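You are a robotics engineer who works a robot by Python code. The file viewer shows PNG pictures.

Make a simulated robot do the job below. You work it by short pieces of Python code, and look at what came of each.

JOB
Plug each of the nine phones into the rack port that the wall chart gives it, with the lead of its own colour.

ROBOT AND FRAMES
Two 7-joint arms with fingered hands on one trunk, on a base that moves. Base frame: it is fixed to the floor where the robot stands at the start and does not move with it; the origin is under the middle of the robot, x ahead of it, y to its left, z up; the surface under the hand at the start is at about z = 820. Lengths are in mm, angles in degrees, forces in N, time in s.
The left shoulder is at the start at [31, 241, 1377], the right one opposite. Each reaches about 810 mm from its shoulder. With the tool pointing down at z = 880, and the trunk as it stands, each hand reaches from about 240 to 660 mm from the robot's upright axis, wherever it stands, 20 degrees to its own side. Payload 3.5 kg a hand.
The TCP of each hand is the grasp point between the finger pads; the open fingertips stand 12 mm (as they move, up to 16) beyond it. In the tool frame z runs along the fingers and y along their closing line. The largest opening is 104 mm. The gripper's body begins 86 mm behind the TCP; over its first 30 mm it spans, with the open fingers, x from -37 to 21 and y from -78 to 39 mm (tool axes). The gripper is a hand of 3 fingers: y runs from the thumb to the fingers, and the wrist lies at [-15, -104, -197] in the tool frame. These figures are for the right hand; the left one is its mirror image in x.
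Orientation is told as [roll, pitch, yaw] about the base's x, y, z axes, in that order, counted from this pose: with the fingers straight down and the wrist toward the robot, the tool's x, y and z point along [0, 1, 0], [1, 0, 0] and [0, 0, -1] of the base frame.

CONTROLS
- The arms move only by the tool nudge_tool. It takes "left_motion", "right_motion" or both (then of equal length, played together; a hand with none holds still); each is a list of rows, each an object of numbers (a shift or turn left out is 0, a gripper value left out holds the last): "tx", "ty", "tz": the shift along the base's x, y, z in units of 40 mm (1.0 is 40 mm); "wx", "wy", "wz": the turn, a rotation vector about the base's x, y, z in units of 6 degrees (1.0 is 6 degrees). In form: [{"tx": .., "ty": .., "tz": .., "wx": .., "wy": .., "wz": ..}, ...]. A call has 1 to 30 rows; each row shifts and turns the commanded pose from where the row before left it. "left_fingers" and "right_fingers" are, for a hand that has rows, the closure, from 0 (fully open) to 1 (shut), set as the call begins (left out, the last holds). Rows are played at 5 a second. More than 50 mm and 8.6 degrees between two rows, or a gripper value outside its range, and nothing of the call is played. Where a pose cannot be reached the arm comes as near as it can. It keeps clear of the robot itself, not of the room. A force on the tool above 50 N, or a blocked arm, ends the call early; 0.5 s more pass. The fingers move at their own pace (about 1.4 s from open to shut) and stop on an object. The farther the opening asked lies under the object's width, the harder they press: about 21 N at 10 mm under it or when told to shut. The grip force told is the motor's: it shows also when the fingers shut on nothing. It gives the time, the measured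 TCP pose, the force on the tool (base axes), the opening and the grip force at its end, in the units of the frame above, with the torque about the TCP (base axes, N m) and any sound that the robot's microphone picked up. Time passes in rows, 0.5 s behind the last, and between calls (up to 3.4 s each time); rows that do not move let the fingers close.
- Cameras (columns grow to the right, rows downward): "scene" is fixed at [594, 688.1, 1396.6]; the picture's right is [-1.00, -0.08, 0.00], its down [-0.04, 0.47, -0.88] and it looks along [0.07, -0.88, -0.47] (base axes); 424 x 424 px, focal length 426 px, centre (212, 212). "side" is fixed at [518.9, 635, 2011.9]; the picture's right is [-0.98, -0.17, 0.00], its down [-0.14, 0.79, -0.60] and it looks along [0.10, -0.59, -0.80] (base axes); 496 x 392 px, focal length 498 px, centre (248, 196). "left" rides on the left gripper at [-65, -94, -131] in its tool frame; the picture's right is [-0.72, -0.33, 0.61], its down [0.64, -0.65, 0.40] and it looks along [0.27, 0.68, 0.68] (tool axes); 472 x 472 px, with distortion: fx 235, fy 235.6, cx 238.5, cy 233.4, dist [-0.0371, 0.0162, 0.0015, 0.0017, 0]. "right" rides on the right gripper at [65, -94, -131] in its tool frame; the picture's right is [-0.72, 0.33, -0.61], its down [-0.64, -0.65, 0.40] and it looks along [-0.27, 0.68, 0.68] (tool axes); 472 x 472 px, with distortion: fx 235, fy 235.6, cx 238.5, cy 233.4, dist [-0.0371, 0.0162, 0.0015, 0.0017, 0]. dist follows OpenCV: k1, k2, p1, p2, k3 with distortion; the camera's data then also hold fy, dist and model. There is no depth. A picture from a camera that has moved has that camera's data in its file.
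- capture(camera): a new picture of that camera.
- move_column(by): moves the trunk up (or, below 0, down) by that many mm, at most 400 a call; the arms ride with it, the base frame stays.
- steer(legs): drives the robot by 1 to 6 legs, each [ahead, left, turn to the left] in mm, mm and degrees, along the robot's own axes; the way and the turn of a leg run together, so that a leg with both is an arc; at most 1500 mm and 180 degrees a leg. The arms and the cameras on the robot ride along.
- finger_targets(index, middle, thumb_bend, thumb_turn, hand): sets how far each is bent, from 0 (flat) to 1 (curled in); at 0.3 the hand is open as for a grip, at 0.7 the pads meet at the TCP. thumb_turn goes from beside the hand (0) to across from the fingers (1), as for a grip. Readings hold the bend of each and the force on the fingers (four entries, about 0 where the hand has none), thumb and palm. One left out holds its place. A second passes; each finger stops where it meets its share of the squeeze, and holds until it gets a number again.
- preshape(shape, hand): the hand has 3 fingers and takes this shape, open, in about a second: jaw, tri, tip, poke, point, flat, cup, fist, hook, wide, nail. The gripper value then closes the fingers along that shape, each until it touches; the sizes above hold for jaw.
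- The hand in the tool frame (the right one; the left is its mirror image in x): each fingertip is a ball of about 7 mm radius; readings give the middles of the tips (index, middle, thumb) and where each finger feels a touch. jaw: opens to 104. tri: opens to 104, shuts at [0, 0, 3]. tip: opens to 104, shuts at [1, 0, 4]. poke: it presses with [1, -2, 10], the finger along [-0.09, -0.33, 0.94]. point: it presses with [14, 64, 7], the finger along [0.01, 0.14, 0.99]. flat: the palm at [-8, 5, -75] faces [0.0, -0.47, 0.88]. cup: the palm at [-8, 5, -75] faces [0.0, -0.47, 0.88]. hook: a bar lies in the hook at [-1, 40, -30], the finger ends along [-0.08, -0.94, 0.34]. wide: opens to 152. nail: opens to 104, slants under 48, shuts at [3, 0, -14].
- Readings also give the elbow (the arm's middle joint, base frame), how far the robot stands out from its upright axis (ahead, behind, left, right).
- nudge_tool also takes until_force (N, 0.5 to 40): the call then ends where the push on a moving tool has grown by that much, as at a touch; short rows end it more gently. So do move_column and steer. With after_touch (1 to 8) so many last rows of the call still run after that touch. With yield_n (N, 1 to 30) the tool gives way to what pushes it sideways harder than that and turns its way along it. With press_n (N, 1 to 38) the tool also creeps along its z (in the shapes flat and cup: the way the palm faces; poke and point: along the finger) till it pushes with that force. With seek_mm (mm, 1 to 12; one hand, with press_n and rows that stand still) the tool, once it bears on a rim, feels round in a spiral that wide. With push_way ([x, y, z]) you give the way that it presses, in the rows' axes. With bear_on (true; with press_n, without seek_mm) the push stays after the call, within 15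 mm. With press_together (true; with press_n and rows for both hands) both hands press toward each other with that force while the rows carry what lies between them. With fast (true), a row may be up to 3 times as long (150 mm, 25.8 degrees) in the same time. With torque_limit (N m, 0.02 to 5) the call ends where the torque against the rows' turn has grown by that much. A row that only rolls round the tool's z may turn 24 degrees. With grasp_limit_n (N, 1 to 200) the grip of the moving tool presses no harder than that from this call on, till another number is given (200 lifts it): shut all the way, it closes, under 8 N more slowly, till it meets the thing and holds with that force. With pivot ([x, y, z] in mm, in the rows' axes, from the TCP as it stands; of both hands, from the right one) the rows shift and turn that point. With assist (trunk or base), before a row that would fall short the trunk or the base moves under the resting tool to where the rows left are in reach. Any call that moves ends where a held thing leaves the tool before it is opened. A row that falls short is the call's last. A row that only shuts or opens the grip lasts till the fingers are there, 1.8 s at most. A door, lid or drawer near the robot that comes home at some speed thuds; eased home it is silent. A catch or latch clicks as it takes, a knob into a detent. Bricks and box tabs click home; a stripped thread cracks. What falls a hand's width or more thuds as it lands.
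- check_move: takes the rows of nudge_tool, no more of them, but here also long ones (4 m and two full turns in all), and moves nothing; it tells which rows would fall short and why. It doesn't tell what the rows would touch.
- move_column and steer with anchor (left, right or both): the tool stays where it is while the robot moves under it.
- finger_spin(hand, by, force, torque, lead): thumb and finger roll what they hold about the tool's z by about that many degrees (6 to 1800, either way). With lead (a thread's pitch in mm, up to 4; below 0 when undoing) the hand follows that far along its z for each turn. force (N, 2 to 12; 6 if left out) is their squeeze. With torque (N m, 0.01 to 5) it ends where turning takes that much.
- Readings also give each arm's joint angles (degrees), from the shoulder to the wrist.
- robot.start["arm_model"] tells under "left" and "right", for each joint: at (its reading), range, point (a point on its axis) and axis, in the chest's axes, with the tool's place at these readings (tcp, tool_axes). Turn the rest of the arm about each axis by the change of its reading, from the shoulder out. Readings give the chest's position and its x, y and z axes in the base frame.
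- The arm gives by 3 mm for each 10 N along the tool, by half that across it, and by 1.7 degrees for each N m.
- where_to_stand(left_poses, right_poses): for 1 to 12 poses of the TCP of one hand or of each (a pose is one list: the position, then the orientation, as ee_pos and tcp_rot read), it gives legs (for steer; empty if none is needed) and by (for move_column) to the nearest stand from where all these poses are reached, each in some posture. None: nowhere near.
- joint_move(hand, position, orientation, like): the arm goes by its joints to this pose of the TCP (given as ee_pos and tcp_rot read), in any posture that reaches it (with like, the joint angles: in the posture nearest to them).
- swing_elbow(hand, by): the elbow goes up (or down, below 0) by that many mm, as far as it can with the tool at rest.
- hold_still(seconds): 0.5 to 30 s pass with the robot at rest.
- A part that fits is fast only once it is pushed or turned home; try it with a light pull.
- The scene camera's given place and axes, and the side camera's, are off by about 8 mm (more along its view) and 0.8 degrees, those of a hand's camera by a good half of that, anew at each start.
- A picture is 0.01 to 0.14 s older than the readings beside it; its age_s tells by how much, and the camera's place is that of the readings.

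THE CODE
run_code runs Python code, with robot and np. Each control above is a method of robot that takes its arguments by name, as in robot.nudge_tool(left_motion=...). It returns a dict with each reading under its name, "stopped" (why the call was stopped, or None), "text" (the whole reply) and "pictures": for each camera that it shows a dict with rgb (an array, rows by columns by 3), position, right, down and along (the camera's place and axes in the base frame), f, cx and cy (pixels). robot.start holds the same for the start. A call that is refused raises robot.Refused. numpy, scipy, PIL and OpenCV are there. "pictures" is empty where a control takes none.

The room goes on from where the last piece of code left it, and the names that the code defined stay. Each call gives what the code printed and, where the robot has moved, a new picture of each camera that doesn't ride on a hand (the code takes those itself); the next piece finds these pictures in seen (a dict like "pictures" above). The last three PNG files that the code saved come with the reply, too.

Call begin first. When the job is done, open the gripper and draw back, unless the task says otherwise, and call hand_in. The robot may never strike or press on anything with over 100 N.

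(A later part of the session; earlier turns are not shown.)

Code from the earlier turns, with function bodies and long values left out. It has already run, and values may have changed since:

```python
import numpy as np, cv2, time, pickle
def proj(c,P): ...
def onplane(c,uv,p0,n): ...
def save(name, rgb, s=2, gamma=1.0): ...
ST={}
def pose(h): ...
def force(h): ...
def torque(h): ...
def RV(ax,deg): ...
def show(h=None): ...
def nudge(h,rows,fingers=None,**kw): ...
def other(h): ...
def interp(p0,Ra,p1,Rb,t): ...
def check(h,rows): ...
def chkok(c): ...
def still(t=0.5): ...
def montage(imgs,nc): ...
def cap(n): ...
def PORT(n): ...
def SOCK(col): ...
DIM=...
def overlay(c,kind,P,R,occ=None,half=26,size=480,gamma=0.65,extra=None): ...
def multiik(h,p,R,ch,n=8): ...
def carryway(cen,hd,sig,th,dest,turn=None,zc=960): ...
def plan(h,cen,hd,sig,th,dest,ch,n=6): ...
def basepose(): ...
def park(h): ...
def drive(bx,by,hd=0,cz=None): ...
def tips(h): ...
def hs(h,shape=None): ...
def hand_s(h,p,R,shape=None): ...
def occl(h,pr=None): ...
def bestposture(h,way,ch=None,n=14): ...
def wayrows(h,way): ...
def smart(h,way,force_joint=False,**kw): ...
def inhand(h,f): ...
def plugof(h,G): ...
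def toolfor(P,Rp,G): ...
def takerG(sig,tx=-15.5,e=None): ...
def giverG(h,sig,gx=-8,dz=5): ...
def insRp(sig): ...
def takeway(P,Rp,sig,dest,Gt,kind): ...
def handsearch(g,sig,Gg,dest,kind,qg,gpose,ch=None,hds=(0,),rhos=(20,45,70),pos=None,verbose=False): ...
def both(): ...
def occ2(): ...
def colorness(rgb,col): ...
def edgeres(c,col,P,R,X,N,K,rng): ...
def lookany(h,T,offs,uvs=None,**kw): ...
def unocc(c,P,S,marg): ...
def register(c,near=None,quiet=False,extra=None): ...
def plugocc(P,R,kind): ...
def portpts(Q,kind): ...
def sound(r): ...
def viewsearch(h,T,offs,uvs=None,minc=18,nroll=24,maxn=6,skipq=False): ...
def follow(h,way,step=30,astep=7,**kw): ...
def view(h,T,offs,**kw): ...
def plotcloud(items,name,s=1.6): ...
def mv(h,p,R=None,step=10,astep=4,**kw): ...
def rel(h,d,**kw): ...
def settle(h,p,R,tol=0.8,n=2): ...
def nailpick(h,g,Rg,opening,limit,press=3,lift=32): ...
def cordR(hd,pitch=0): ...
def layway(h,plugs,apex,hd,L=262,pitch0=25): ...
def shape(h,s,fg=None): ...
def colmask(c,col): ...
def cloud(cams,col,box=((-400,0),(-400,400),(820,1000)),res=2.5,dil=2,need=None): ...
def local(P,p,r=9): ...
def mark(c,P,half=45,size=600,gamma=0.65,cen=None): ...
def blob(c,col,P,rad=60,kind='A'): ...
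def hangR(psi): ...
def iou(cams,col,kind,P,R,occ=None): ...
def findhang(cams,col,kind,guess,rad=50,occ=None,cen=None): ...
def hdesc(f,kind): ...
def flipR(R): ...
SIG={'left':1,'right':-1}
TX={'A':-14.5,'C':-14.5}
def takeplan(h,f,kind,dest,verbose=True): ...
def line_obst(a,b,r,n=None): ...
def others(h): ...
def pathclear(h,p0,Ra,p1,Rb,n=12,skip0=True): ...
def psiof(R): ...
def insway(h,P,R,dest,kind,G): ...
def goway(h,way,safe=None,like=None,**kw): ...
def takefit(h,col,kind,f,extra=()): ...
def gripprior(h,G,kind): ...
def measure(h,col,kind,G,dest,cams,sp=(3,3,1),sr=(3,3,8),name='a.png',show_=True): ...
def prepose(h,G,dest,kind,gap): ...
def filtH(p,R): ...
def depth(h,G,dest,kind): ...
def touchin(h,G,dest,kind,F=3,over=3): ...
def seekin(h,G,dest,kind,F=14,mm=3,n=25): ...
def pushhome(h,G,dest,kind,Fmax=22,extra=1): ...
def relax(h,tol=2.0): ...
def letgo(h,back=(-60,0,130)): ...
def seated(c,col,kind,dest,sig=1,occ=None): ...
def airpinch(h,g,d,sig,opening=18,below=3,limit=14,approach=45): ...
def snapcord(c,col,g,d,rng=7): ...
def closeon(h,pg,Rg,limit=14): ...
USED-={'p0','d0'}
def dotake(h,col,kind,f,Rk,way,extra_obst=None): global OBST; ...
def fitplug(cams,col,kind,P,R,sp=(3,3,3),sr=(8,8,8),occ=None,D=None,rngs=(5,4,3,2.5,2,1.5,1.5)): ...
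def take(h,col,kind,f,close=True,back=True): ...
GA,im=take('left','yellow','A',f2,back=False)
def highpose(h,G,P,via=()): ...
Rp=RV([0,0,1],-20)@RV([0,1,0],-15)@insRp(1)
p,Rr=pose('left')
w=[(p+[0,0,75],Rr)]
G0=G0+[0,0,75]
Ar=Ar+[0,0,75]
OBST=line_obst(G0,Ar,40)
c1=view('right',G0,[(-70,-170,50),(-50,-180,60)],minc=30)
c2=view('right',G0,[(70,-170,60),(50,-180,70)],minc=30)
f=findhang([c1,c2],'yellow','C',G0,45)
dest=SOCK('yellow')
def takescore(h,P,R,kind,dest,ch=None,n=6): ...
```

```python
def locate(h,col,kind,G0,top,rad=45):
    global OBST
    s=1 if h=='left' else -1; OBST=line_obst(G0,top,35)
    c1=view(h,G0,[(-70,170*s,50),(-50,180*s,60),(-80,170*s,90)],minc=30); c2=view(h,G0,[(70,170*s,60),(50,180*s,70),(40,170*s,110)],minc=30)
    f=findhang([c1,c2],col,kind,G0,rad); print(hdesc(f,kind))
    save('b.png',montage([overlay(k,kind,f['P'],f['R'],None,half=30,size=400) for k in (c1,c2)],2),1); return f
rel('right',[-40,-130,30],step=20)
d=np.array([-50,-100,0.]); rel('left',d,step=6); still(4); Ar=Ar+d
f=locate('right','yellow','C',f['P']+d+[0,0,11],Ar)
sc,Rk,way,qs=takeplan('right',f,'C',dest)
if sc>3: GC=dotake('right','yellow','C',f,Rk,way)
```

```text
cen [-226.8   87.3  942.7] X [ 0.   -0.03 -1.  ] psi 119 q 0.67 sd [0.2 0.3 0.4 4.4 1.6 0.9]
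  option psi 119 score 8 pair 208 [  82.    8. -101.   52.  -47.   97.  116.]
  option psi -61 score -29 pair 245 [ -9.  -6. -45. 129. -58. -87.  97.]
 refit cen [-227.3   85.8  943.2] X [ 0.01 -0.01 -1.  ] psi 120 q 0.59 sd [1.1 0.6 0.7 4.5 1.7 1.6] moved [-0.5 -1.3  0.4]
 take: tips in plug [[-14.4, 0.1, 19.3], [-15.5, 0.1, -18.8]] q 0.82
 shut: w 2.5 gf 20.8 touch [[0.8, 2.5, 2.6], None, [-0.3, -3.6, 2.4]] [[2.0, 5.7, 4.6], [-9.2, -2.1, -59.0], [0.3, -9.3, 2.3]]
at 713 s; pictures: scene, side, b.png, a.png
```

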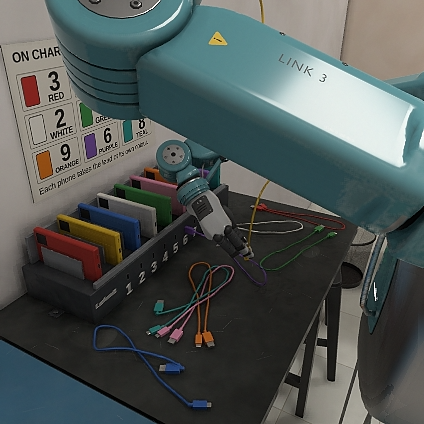

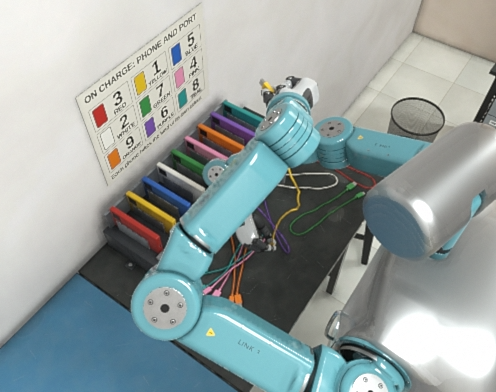

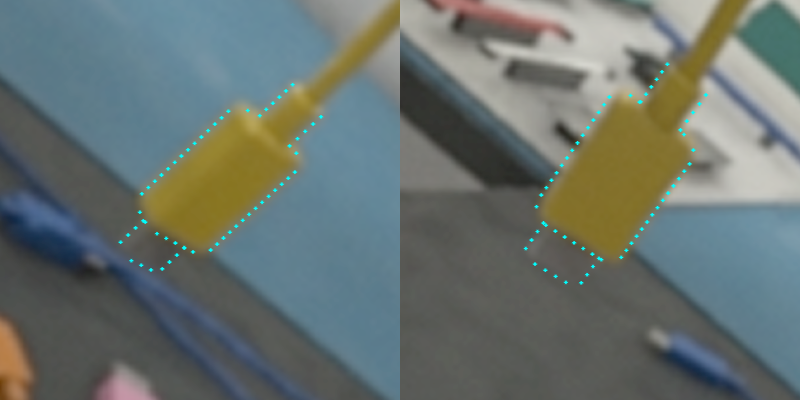

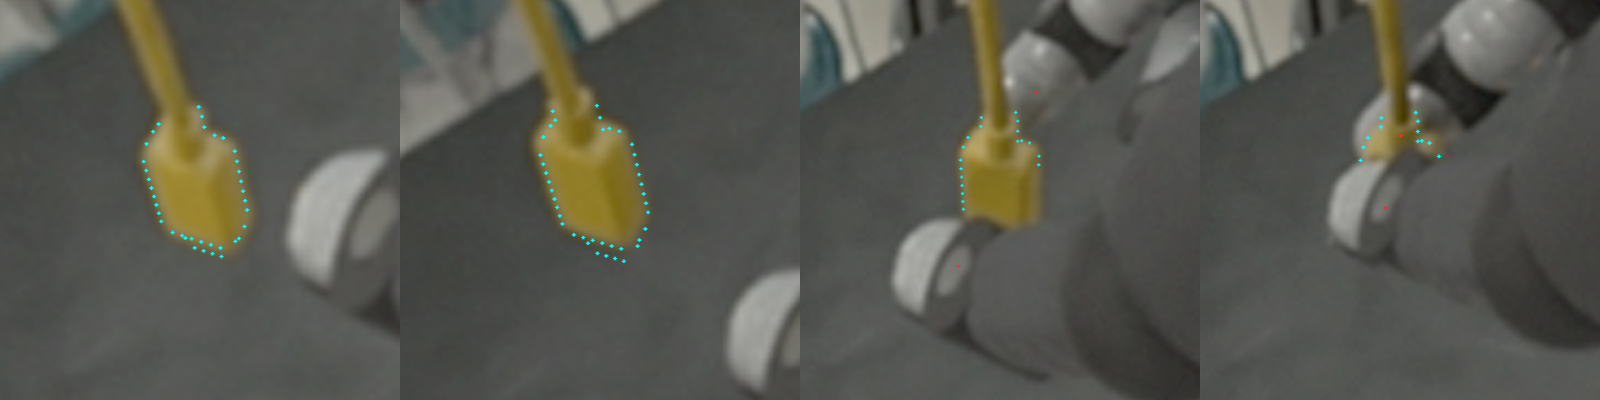

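```python
lib26 = r'''
HELD={'left':None,'right':None}
def hand_s(h,p,R,shape=None):
    S=hs(h,shape)
    if HELD[h] is not None:
        G,kind=HELD[h]; S=np.vstack([S[:-2],np.r_[G[0]+G[1][:,0]*(DIM[kind]['l']-5),6],S[-2:]])
    return p+S[:,:3]@R.T,S[:,3]
def rear(h,pr=None):
    G,kind=HELD[h]; p,R=pose(h) if pr is None else pr; return p+R@(G[0]-G[1][:,0]*(DIM[kind]['L']+8))
def safefollow(h,way,anchor=None,maxd=400,minc=8,minp=15,**kw):
    p0,Ra=pose(h); w=[(p0,Ra)]+list(way)
    cl=np.array([pathclear(h,*a,*b,n=10) for a,b in zip(w[:-1],w[1:])])
    if anchor is None and HELD[other(h)] is not None: anchor=rear(other(h))
    dm=0
    if anchor is not None: dm=max(np.linalg.norm((rear(h,x) if HELD[h] else x[0])-anchor) for x in way)
    c=check(h,wayrows(h,way))
    if cl[:,0].min()<minc or cl[:,1].min()<minp or dm>maxd or not chkok(c): raise Exception('unsafe: clear %s tether %.0f %s'%(cl.min(0).round(),dm,c['text'][:200]))
    return follow(h,way,**{**dict(step=14,astep=5),**kw})
def twoviews(h,dest,anchor=None,maxd=330):
    """h looks at the plug that the other hand holds before dest"""
    s=1 if h=='left' else -1; T=dest+[-20,0,0]
    def filt(p,R): 
        if p[2]<905: return False
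        if anchor is None: return True
        return p[0]<-35 and np.linalg.norm(p-anchor)<maxd
    c1=view(h,T,[(-70,165*s,80),(-60,170*s,100),(-90,170*s,70),(-70,200*s,110),(-100,190*s,120)],filt=filt)
    c2=view(h,T,[(-50,80*s,180),(-55,100*s,185),(-50,100*s,215),(-60,60*s,210),(-70,110*s,230)],filt=filt)
    return [c for c in (c1,c2) if c is not None]
'''
open('lib26.py','w').write(lib26); exec(lib26)
HELD['left']=(GA,'A'); HELD['right']=(GC,'C'); OBST=np.zeros((0,4))
safefollow('left',[toolfor(np.array([-100,220,1200.]),insRp(1),GA)])
P_,R_=plugof('right',GC); w=insway('right',P_,R_,np.array([-55,30,950.]),'C',GC)[:-2]
safefollow('right',w)
dest=PORT(1)
safefollow('left',[toolfor(dest+[-65,10,70],insRp(1),GA),prepose('left',GA,dest,'A',14)],minc=0)
cs=twoviews('right',dest,rear('left'))
f,cs=measure('left','yellow','A',GA,dest,cs,sp=(2,2,1),sr=(3,3,6)); show()
```

```text
register n 5 med 0.15 shift [-0.9  1.5  0.5] [-0.06 -0.02 -0.05]
  register n 6 med 0.21 shift [-0.2  2.1  0.7] [-0.07 -0.07  0.  ]
  cen [-39.  174.1 866.8] head 3.1 pitch -0.3 roll 90.4 q 0.61 sd [0.3 0.4 0.3 2.4 1.6 2. ] tip-dest [-14.    1.2  -1.2] balls [[-16.4, -1.0, 8.5], [-15.6, -0.1, -8.7]]
left p [-45.2 171.6 869.4] y [-0. -1. -0.] z [ 0.76 -0.   -0.65] F [-0.1 -0.4 -0.5] w 0.8 gf 20.8 q [  45.   24.  -67.   87. -152.   29.  138.]
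right p [-56.9 198.4 994. ] y [-0.55  0.84 -0.01] z [ 0.28  0.17 -0.95] F [-0.1 -0.4 -1. ] w 1.9 gf 20.8 q [ 105.    2. -130.   55.  -11.   50.   67.]
at 741 s; pictures: scene, side, a.png
```

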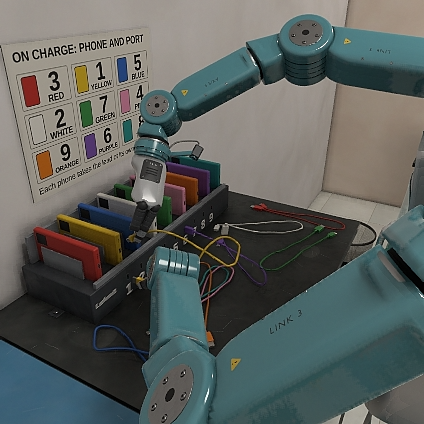

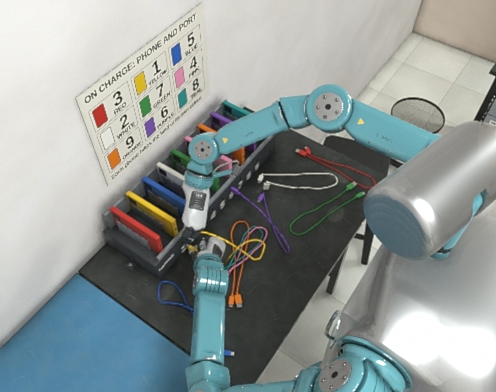

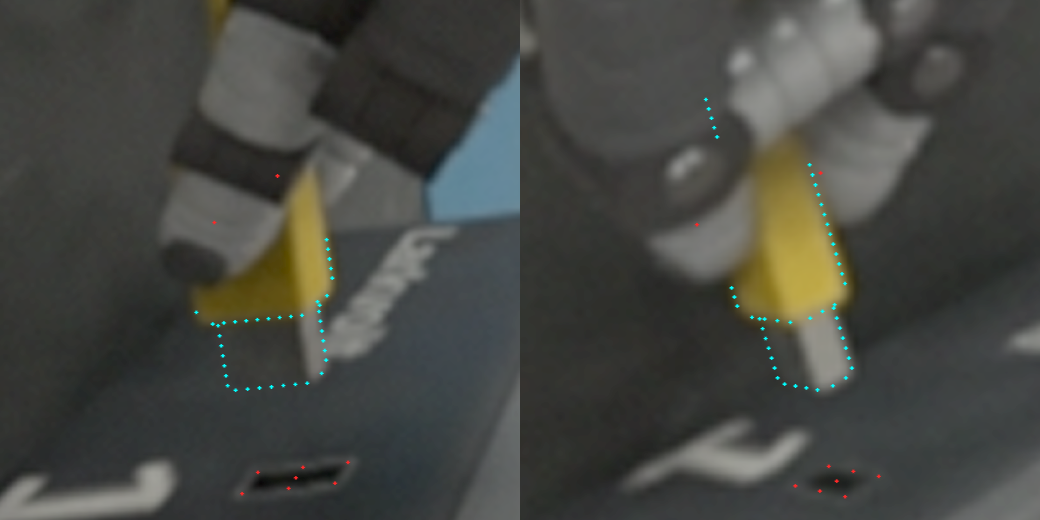

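```python
import time,inspect
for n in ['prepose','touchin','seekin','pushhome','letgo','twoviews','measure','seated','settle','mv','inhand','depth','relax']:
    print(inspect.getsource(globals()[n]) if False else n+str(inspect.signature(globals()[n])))
import glob
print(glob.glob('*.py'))
show()
```

```text
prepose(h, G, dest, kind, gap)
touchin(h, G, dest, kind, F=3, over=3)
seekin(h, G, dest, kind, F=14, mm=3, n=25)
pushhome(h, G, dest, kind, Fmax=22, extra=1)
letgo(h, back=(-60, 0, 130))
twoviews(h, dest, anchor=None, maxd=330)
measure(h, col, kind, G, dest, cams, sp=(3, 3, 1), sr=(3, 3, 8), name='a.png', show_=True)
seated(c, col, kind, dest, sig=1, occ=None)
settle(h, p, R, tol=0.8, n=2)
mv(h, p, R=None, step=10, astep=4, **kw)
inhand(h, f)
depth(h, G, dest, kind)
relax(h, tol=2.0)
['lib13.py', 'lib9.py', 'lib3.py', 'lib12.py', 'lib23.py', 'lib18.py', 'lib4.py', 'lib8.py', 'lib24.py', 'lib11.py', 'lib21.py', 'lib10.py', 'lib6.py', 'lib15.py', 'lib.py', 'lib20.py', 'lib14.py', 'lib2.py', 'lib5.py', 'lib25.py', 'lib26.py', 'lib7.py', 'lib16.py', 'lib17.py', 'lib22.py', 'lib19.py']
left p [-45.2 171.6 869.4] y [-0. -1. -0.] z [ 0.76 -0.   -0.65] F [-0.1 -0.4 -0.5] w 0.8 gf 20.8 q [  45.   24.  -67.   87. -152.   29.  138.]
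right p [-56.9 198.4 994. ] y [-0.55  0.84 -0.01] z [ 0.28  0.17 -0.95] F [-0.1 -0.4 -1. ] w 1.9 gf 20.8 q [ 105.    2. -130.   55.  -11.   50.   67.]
at 741 s; pictures: none, as the robot has not moved
```

```python
import re
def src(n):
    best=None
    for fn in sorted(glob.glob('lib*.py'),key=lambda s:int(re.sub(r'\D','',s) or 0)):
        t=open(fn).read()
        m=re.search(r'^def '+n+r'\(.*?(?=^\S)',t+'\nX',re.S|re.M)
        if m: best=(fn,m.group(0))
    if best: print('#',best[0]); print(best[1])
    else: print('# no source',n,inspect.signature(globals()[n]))
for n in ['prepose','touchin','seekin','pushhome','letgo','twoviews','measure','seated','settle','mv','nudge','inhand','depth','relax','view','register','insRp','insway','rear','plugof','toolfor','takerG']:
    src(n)
```

```text
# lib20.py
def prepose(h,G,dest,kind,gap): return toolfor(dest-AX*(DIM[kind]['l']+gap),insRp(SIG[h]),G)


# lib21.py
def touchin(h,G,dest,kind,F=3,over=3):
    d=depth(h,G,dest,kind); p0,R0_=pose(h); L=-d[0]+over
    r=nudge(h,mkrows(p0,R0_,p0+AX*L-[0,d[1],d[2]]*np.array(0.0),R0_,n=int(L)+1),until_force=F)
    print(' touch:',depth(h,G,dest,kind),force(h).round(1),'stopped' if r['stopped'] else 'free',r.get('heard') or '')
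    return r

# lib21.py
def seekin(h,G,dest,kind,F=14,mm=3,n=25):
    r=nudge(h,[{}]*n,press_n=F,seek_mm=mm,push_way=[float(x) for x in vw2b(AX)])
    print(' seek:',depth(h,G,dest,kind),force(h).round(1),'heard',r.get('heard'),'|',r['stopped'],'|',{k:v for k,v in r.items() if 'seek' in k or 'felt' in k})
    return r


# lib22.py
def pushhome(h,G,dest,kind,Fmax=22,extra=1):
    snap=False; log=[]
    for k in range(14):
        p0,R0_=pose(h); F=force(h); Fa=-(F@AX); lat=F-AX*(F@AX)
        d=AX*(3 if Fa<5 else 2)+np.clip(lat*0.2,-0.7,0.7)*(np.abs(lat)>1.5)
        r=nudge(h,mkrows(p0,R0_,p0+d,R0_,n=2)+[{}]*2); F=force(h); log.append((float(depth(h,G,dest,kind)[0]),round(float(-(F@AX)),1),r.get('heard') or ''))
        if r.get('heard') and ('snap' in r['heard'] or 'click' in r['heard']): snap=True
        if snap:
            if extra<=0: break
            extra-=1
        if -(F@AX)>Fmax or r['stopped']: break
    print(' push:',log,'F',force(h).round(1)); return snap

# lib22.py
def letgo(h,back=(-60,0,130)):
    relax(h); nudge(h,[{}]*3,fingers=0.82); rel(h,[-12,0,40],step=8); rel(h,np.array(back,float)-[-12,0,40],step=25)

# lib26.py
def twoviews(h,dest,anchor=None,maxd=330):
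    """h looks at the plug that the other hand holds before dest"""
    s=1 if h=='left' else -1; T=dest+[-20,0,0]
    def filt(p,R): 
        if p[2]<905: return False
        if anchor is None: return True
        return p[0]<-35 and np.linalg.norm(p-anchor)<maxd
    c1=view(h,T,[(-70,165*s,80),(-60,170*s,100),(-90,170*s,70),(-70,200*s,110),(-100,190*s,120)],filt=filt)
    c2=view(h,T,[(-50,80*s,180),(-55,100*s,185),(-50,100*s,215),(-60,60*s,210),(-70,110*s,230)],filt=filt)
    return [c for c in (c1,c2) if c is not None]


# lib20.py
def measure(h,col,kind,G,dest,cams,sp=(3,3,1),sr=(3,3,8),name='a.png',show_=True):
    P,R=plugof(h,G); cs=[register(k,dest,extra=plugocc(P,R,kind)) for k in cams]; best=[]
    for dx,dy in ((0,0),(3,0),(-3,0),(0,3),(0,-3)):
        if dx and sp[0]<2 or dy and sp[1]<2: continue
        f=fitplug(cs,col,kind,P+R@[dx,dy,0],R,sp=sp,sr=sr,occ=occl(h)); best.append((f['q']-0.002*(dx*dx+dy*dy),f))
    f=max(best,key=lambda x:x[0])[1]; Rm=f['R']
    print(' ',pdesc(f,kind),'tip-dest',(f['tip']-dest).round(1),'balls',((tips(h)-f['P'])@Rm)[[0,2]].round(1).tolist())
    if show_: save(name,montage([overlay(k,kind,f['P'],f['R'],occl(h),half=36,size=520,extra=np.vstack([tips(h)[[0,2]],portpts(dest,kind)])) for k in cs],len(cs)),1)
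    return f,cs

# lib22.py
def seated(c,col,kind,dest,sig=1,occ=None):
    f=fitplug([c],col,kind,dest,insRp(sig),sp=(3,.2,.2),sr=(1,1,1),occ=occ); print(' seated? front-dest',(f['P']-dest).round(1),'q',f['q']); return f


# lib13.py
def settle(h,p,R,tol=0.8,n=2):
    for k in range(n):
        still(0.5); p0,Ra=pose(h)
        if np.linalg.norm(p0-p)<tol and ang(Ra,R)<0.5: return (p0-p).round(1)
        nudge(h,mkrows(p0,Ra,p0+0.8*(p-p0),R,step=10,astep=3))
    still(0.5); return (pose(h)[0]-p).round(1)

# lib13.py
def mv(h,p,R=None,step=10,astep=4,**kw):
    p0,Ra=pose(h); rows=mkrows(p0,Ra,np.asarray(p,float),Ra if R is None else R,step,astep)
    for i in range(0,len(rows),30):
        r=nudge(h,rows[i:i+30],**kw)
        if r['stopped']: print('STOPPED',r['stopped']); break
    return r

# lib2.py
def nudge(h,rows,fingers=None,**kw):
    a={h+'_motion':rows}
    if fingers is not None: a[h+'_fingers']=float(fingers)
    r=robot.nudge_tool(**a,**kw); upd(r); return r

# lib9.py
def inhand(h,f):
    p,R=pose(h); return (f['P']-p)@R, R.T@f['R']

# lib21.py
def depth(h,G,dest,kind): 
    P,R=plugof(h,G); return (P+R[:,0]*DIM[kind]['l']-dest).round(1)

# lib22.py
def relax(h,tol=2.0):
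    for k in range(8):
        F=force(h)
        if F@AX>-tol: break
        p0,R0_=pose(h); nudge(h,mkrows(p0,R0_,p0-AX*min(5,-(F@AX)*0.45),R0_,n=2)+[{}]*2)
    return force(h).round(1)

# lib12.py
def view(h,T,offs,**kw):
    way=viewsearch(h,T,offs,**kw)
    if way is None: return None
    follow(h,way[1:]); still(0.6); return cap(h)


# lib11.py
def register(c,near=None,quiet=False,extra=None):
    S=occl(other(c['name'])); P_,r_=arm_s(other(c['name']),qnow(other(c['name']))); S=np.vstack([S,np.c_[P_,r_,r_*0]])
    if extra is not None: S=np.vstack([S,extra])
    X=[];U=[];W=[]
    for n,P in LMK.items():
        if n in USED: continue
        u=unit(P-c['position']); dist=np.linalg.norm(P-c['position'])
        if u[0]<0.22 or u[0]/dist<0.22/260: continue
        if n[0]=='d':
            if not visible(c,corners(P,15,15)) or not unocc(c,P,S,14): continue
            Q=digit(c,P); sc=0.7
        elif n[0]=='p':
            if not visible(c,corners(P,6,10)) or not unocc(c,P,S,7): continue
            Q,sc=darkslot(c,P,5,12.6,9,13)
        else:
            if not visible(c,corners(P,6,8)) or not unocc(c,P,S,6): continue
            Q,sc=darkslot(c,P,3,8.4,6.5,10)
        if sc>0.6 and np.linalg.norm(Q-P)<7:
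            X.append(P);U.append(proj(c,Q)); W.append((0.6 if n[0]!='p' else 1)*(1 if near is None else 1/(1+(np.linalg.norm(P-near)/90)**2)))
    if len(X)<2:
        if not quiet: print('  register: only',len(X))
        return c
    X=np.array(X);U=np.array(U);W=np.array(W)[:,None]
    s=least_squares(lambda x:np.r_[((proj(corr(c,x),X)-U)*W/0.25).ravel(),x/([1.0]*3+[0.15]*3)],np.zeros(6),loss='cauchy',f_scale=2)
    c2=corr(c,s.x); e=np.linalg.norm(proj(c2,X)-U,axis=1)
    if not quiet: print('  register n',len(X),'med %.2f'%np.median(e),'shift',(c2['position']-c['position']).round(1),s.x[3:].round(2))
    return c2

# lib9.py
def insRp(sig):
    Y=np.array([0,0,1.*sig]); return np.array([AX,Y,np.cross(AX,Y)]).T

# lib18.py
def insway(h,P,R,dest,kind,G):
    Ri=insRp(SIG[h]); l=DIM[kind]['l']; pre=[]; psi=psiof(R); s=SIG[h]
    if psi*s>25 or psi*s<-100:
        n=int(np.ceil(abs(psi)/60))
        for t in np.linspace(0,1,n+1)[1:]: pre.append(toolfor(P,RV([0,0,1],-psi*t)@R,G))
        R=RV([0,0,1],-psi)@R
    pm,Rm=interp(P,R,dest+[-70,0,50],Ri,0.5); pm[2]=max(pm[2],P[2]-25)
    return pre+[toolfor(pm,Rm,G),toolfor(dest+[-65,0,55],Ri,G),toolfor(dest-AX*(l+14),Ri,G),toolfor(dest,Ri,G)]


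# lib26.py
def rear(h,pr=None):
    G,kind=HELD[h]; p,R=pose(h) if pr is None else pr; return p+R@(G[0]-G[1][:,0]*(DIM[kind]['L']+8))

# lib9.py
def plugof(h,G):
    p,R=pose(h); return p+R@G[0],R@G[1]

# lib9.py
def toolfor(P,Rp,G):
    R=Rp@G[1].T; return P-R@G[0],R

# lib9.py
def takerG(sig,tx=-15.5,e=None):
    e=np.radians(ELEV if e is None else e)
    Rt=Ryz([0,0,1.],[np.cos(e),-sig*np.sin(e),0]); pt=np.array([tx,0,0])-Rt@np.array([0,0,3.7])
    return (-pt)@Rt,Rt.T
at 741 s; pictures: none, as the robot has not moved
```

```python
GA=inhand('left',f); HELD['left']=(GA,'A'); dest=PORT(1)
print(depth('left',GA,dest,'A'))
p,R=prepose('left',GA,dest,'A',4); mv('left',p,R,step=4,astep=2); print(settle('left',p,R),depth('left',GA,dest,'A'))
touchin('left',GA,dest,'A')
seekin('left',GA,dest,'A')
snap=pushhome('left',GA,dest,'A'); print(snap)
c=cap('right'); save('a.png',c['rgb'],2)
```

```text
[-14.    1.2  -1.2]
[-0.2  0.5  0.1] [-4.2  0.4  0.1]
 touch: [ 1.4 -0.5  1.1] [-1.3  0.  -0.2] free 
 seek: [ 7.1 -0.1  1.4] [-6.2  1.6 -1. ] heard None | None | {}
 push: [(7.3, 6.9, ''), (7.5, 9.8, ''), (11.7, 10.8, 'snap'), (12.2, 13.0, '')] F [-13.    1.9   0.1]
True
at 766 s; pictures: scene, side, a.png
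```

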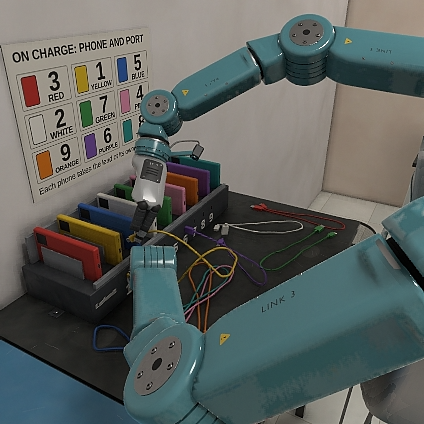

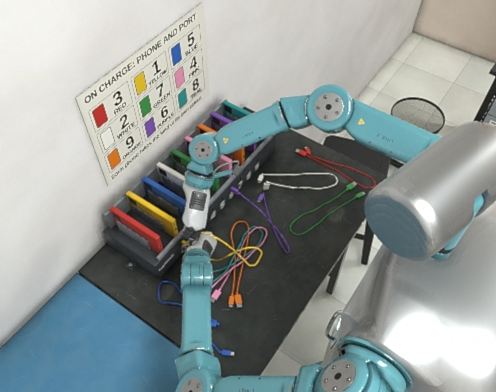

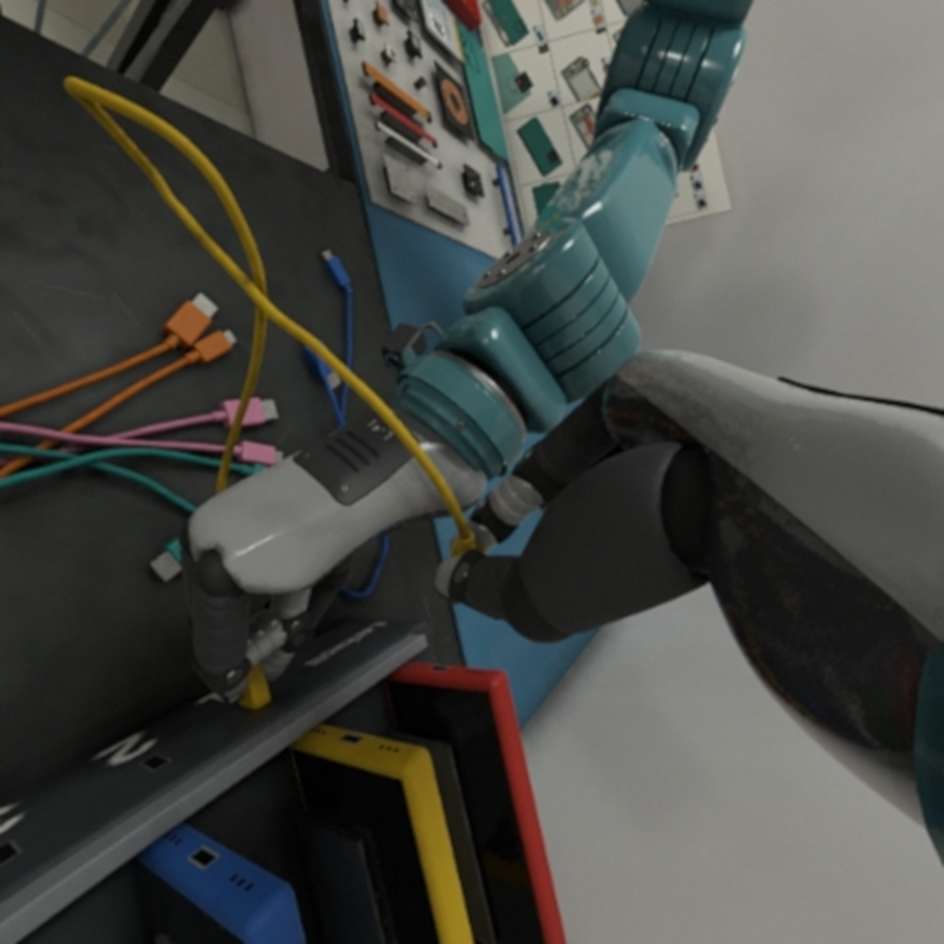

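```python
print(relax('left'))
destC=SOCK('yellow'); print(destC)
p,R=toolfor(destC+[-75,-110,50],insRp(SIG['right']),GC)
print(p, R.round(2))
way=[(pose('right')[0]+[-20,-40,20],pose('right')[1]),(p,R)]
print(pathclear('right',*pose('right'),*way[0]),pathclear('right',*way[0],*way[1]))
print(check('right',wayrows('right',way+[prepose('right',GC,destC,'C',14)]))['text'][:300])
```

```text
[-1.1 -0.2 -3.4]
[  7.22 178.07 929.9 ]
[-84.98  69.98 981.78] [[-0.65  0.01  0.76]
 [ 0.    1.   -0.  ]
 [-0.76  0.   -0.65]]
(np.float64(46.52080873444957), np.float64(14.539470089376465)) (np.float64(65.59993185046561), np.float64(35.74336119488983))
every row is in reach
right fingertips at the last pose, as now bent (base frame): [[798.0, 16.0, 930.0], [757.0, 26.0, 978.0], [791.0, 4.0, 931.0]]
at 767 s; pictures: scene, side
```

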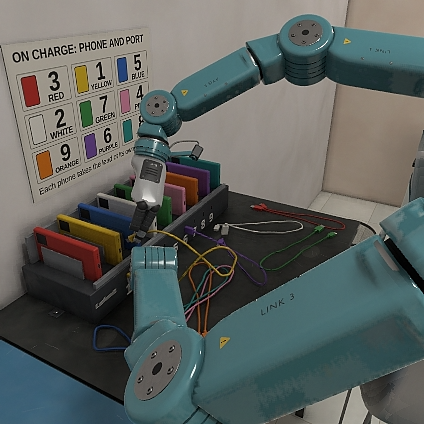

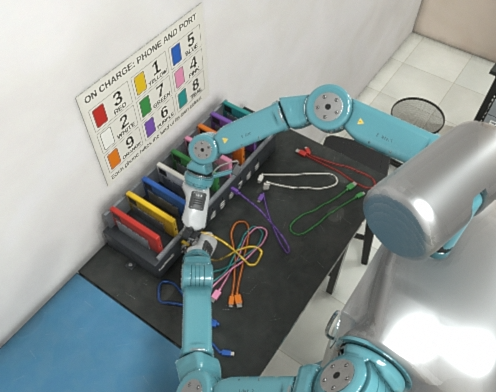

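```python
follow('right',way,step=14,astep=5)
nudge('left',[{}]*3,fingers=0.82); rel('left',[-12,0,40],step=8); rel('left',[-30,70,70],step=20)
HELD['left']=None; USED|={'p0','d0'}
still(0.6); cl=cap('left'); cr=cap('right'); save('a.png',np.hstack([cl['rgb'],cr['rgb']]),2); show()
```

```text
left p [-62.8 241.5 983.7] y [-0.06 -1.    0.01] z [ 0.76 -0.05 -0.64] F [-0.3 -0.1 -0.2] w 18.6 gf 0.0 q [  52.   42.  -62.  110. -133.   39.  132.]
right p [-84.   71.7 982.8] y [-0.    1.   -0.01] z [ 0.76 -0.   -0.65] F [ 0.3  0.8 -0.4] w 2.0 gf 21.2 q [ 114.   29. -143.  116.  -18.  -32.   65.]
at 777 s; pictures: scene, side, a.png
```

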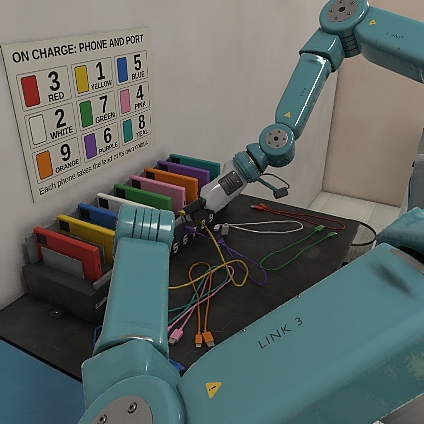

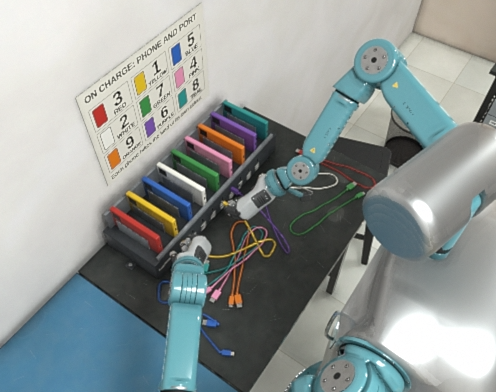

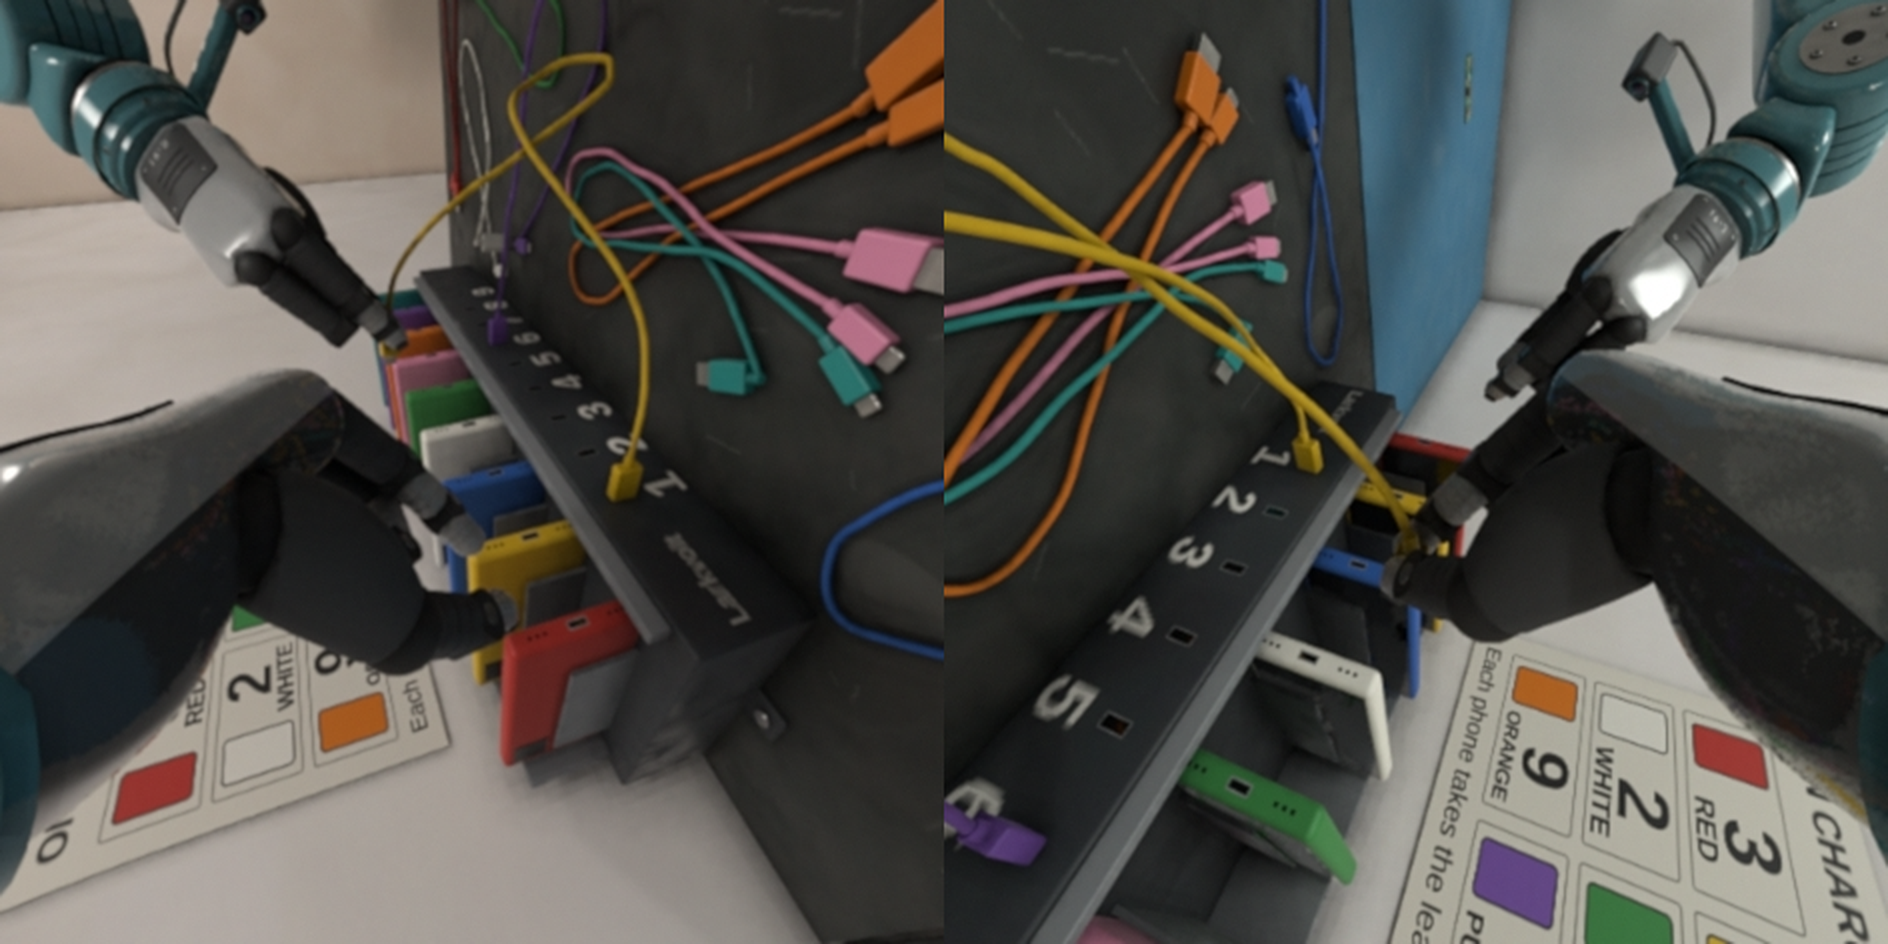

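```python
dest=SOCK('yellow')
# left gets out of the way first
rel('left',[-20,70,40],step=20)
way=[toolfor(dest+[-55,-30,15],insRp(SIG['right']),GC),prepose('right',GC,dest,'C',14)]
safefollow('right',way); print(settle('right',*way[-1]))
cams=twoviews('left',dest); print(len(cams))
f,cs=measure('left'and'right','yellow','C',GC,dest,cams)
```

```text
[ 0.2 -0.5 -1.1]
2
  register n 4 med 0.32 shift [-1.  -1.1 -0.2] [-0.01  0.03 -0.01]
  register n 2 med 0.15 shift [ 0.   0.4 -0.5] [ 0.   -0.04 -0.02]
  cen [-24.1 179.1 930.6] head -2.2 pitch 6.4 roll -89.9 q 0.66 sd [0.4 0.4 0.4 2.8 1.9 3. ] tip-dest [-14.    0.4   2.7] balls [[-13.8, 2.7, 5.7], [-14.7, 1.1, -8.9]]
at 789 s; pictures: scene, side, a.png
```

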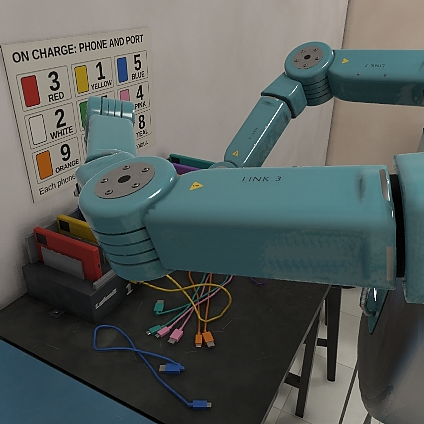

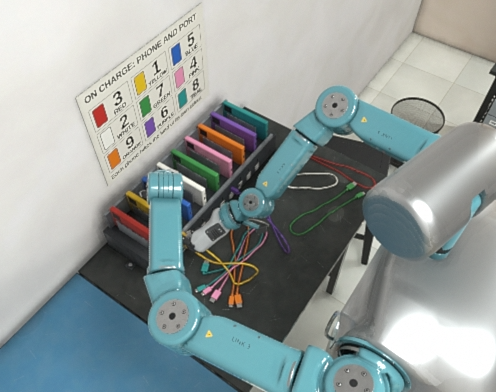

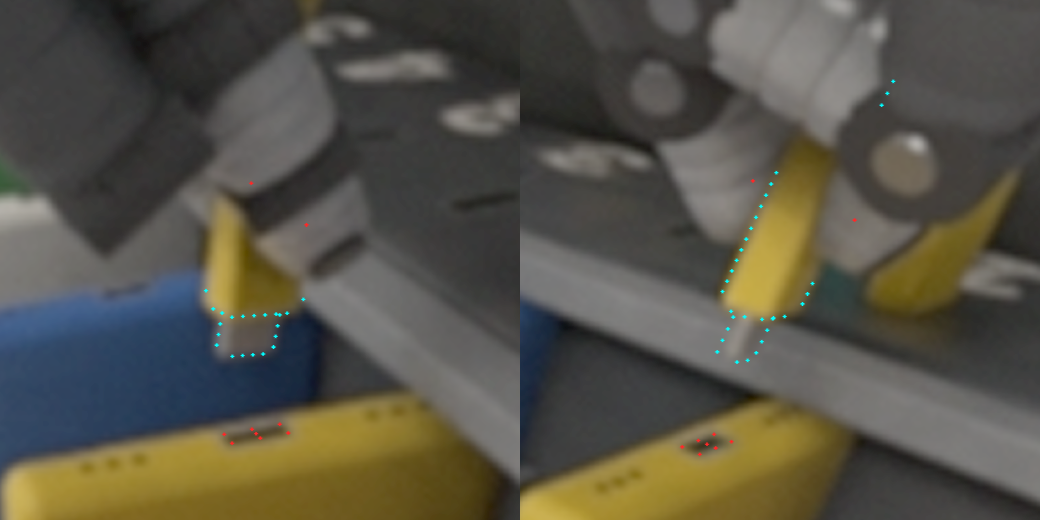

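```python
GC=inhand('right',f); HELD['right']=(GC,'C')
p,R=prepose('right',GC,dest,'C',7); mv('right',p,R,step=4,astep=2); print(settle('right',p,R))
c2=cap('left')
c1=view('left',dest+[-20,0,0],[(-70,165,80),(-60,170,100),(-90,170,70),(-70,200,110)],filt=lambda p,R:p[2]>905)
f,cs=measure('right','yellow','C',GC,dest,[c1,c2])
```

```text
[-0.1 -0.2 -0.2]
  register n 3 med 0.40 shift [-0.1 -0.4 -0.4] [ 0.02 -0.03 -0.05]
  register: only 1
  cen [-16.7 176.7 929.9] head 0.1 pitch -2.9 roll -90.1 q 0.77 sd [0.4 0.4 0.3 2.7 2.  3. ] tip-dest [-6.4 -1.4 -0.9] balls [[-14.3, 2.9, 7.4], [-15.3, 1.3, -7.2]]
at 794 s; pictures: scene, side, a.png
```

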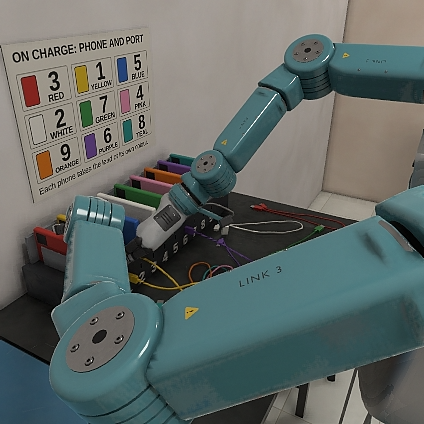

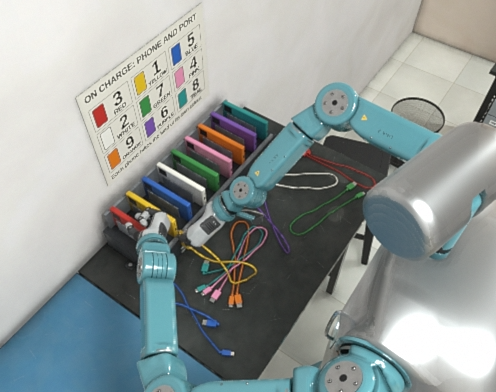

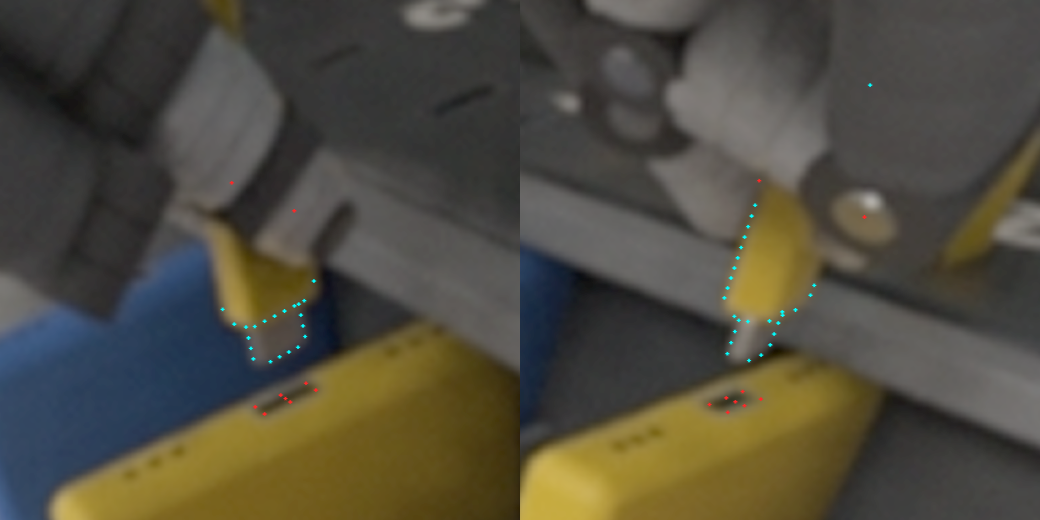

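```python
def blendG(G1,G2,t=0.5):
    p,R=interp(G1[0],G1[1],G2[0],G2[1],t); return p,R
GC=blendG(GC,inhand('right',f),0.6); HELD['right']=(GC,'C')
p,R=prepose('right',GC,dest,'C',3); mv('right',p,R,step=3,astep=2); print(settle('right',p,R),depth('right',GC,dest,'C'))
touchin('right',GC,dest,'C',F=2.5,over=3)
c=cap('left'); ims=[overlay(c,'C',*plugof('right',GC),occl('right'),half=36,size=520)]
seekin('right',GC,dest,'C',F=10,mm=2.5)
c=cap('left'); ims+=[overlay(c,'C',*plugof('right',GC),occl('right'),half=36,size=520)]
save('a.png',montage(ims,2),1)
```

```text
[ 0.1 -0.  -0.5] [-3.  -0.1 -0.5]
 touch: [ 1.5 -0.9  0.1] [-2.2  0.4  0.3] free 
 seek: [ 7.2  0.6 -3.7] [-3.9 -2.5 -0.1] heard None | None | {}
at 815 s; pictures: scene, side, a.png
```

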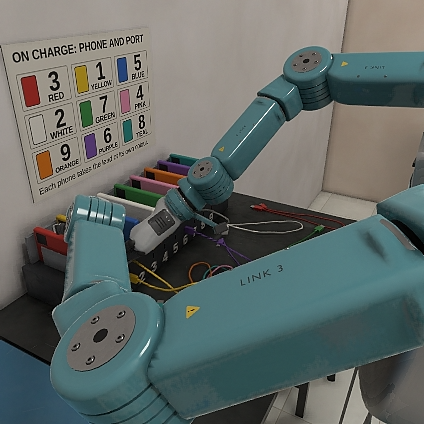

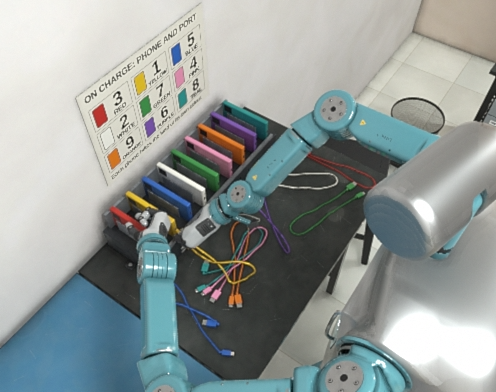

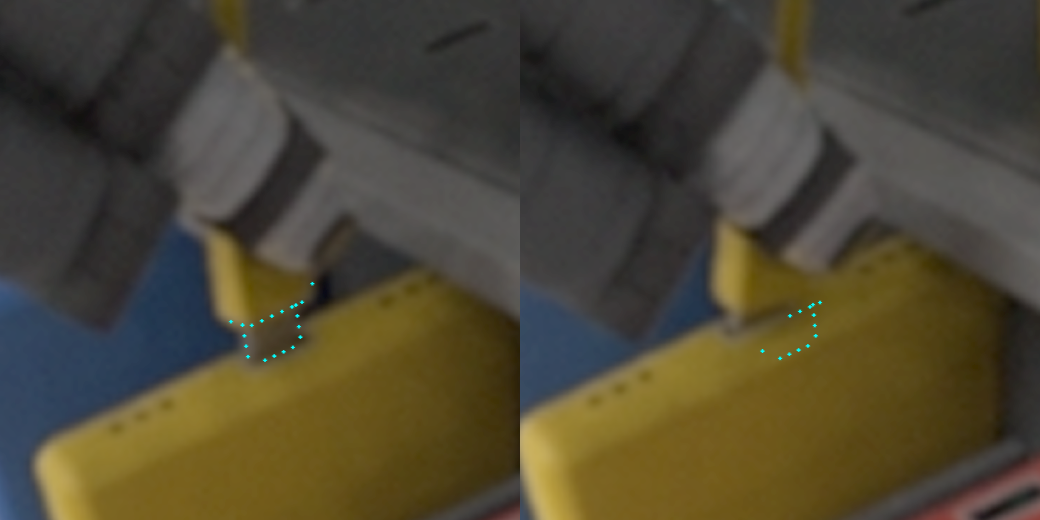

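```python
snap=pushhome('right',GC,dest,'C',Fmax=14); print(snap)
c=cap('left'); u=proj(c,dest); print(u)
im=c['rgb']; x,y=int(u[0]),int(u[1]); save('a.png',cv2.resize(im[max(0,y-60):y+60,max(0,x-60):x+60],(840,840),interpolation=cv2.INTER_CUBIC),1)
```

```text
push: [(8.1, 8.0, ''), (8.5, 9.3, ''), (8.2, 12.2, ''), (9.2, 14.8, '')] F [-14.8  -1.8  -1. ]
False
[276.01 134.82]
at 819 s; pictures: scene, side, a.png
```

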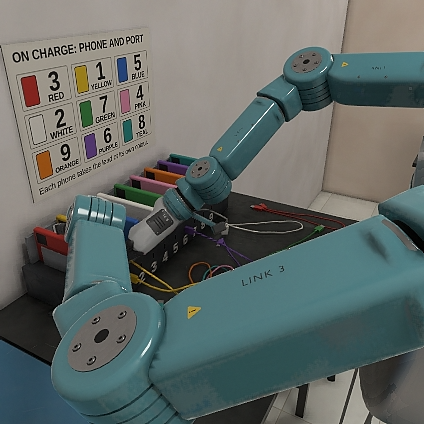

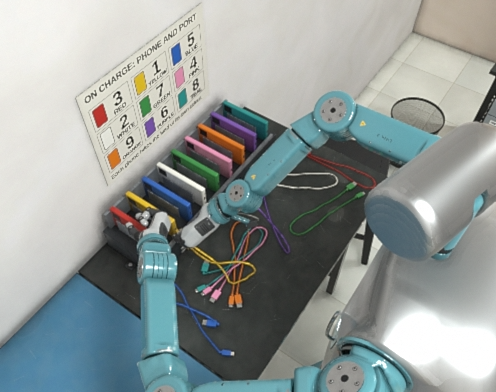

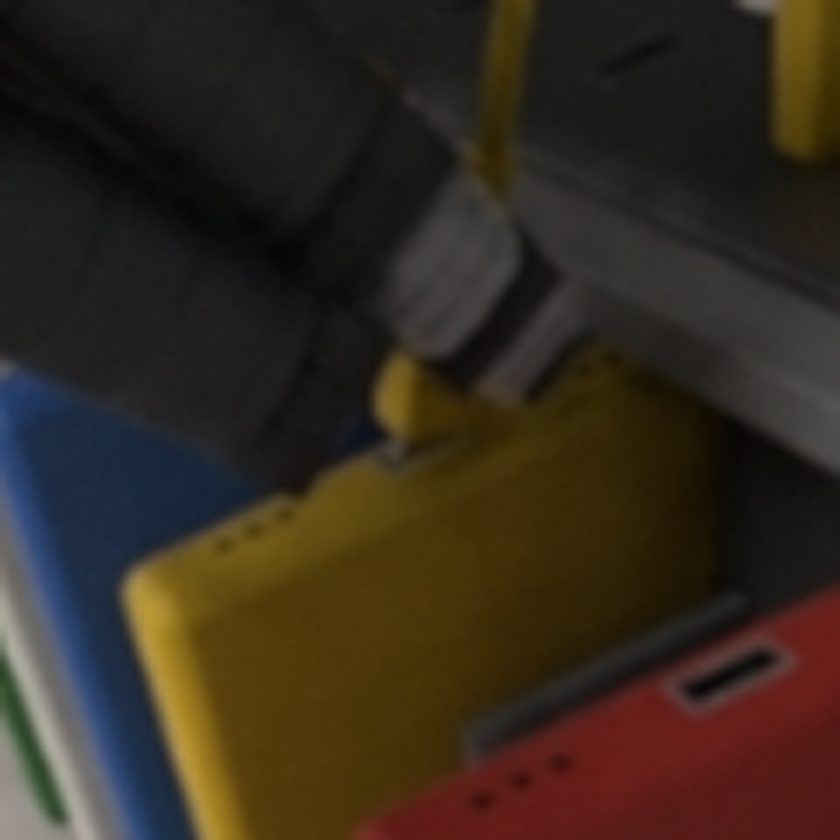

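```python
print(relax('right'),depth('right',GC,dest,'C'),ST.get('right_touch'))
d=depth('right',GC,dest,'C')
rel('right',[0,-d[1],-d[2]],step=1); r=still(0.6)
print(force('right').round(1),torque('right').round(2),depth('right',GC,dest,'C'),r.get('right_touch'),tips('right').round(1))
def zoom(c,P,half=60,size=720,g=0.7):
    u=proj(c,np.array(P,float)); x,y=int(u[0]),int(u[1]); im=np.pad(c['rgb'],((half,half),(half,half),(0,0)))[y:y+2*half,x:x+2*half]
    return (255*(cv2.resize(im,(size,size),interpolation=cv2.INTER_CUBIC)/255.)**g).clip(0,255).astype(np.uint8)
save('a.png',zoom(cap('left'),dest,50),1)
```

```text
[-0.9 -0.1 -0.6] [ 5.3  0.6 -3.2] [[0.8, 2.2, 2.3], None, [0.2, -5.3, 2.8]]
[-0.  -2.9 -0.8] [ 0.11  0.02 -0.05] [5.  0.1 0.9] [[1.6, 2.9, 3.3], None, [-0.4, -4.9, 2.7]] [[-11.2 186.  927.3]
 [-47.2 178.9 979.1]
 [ -9.8 171.1 931.2]]
at 824 s; pictures: scene, side, a.png
```

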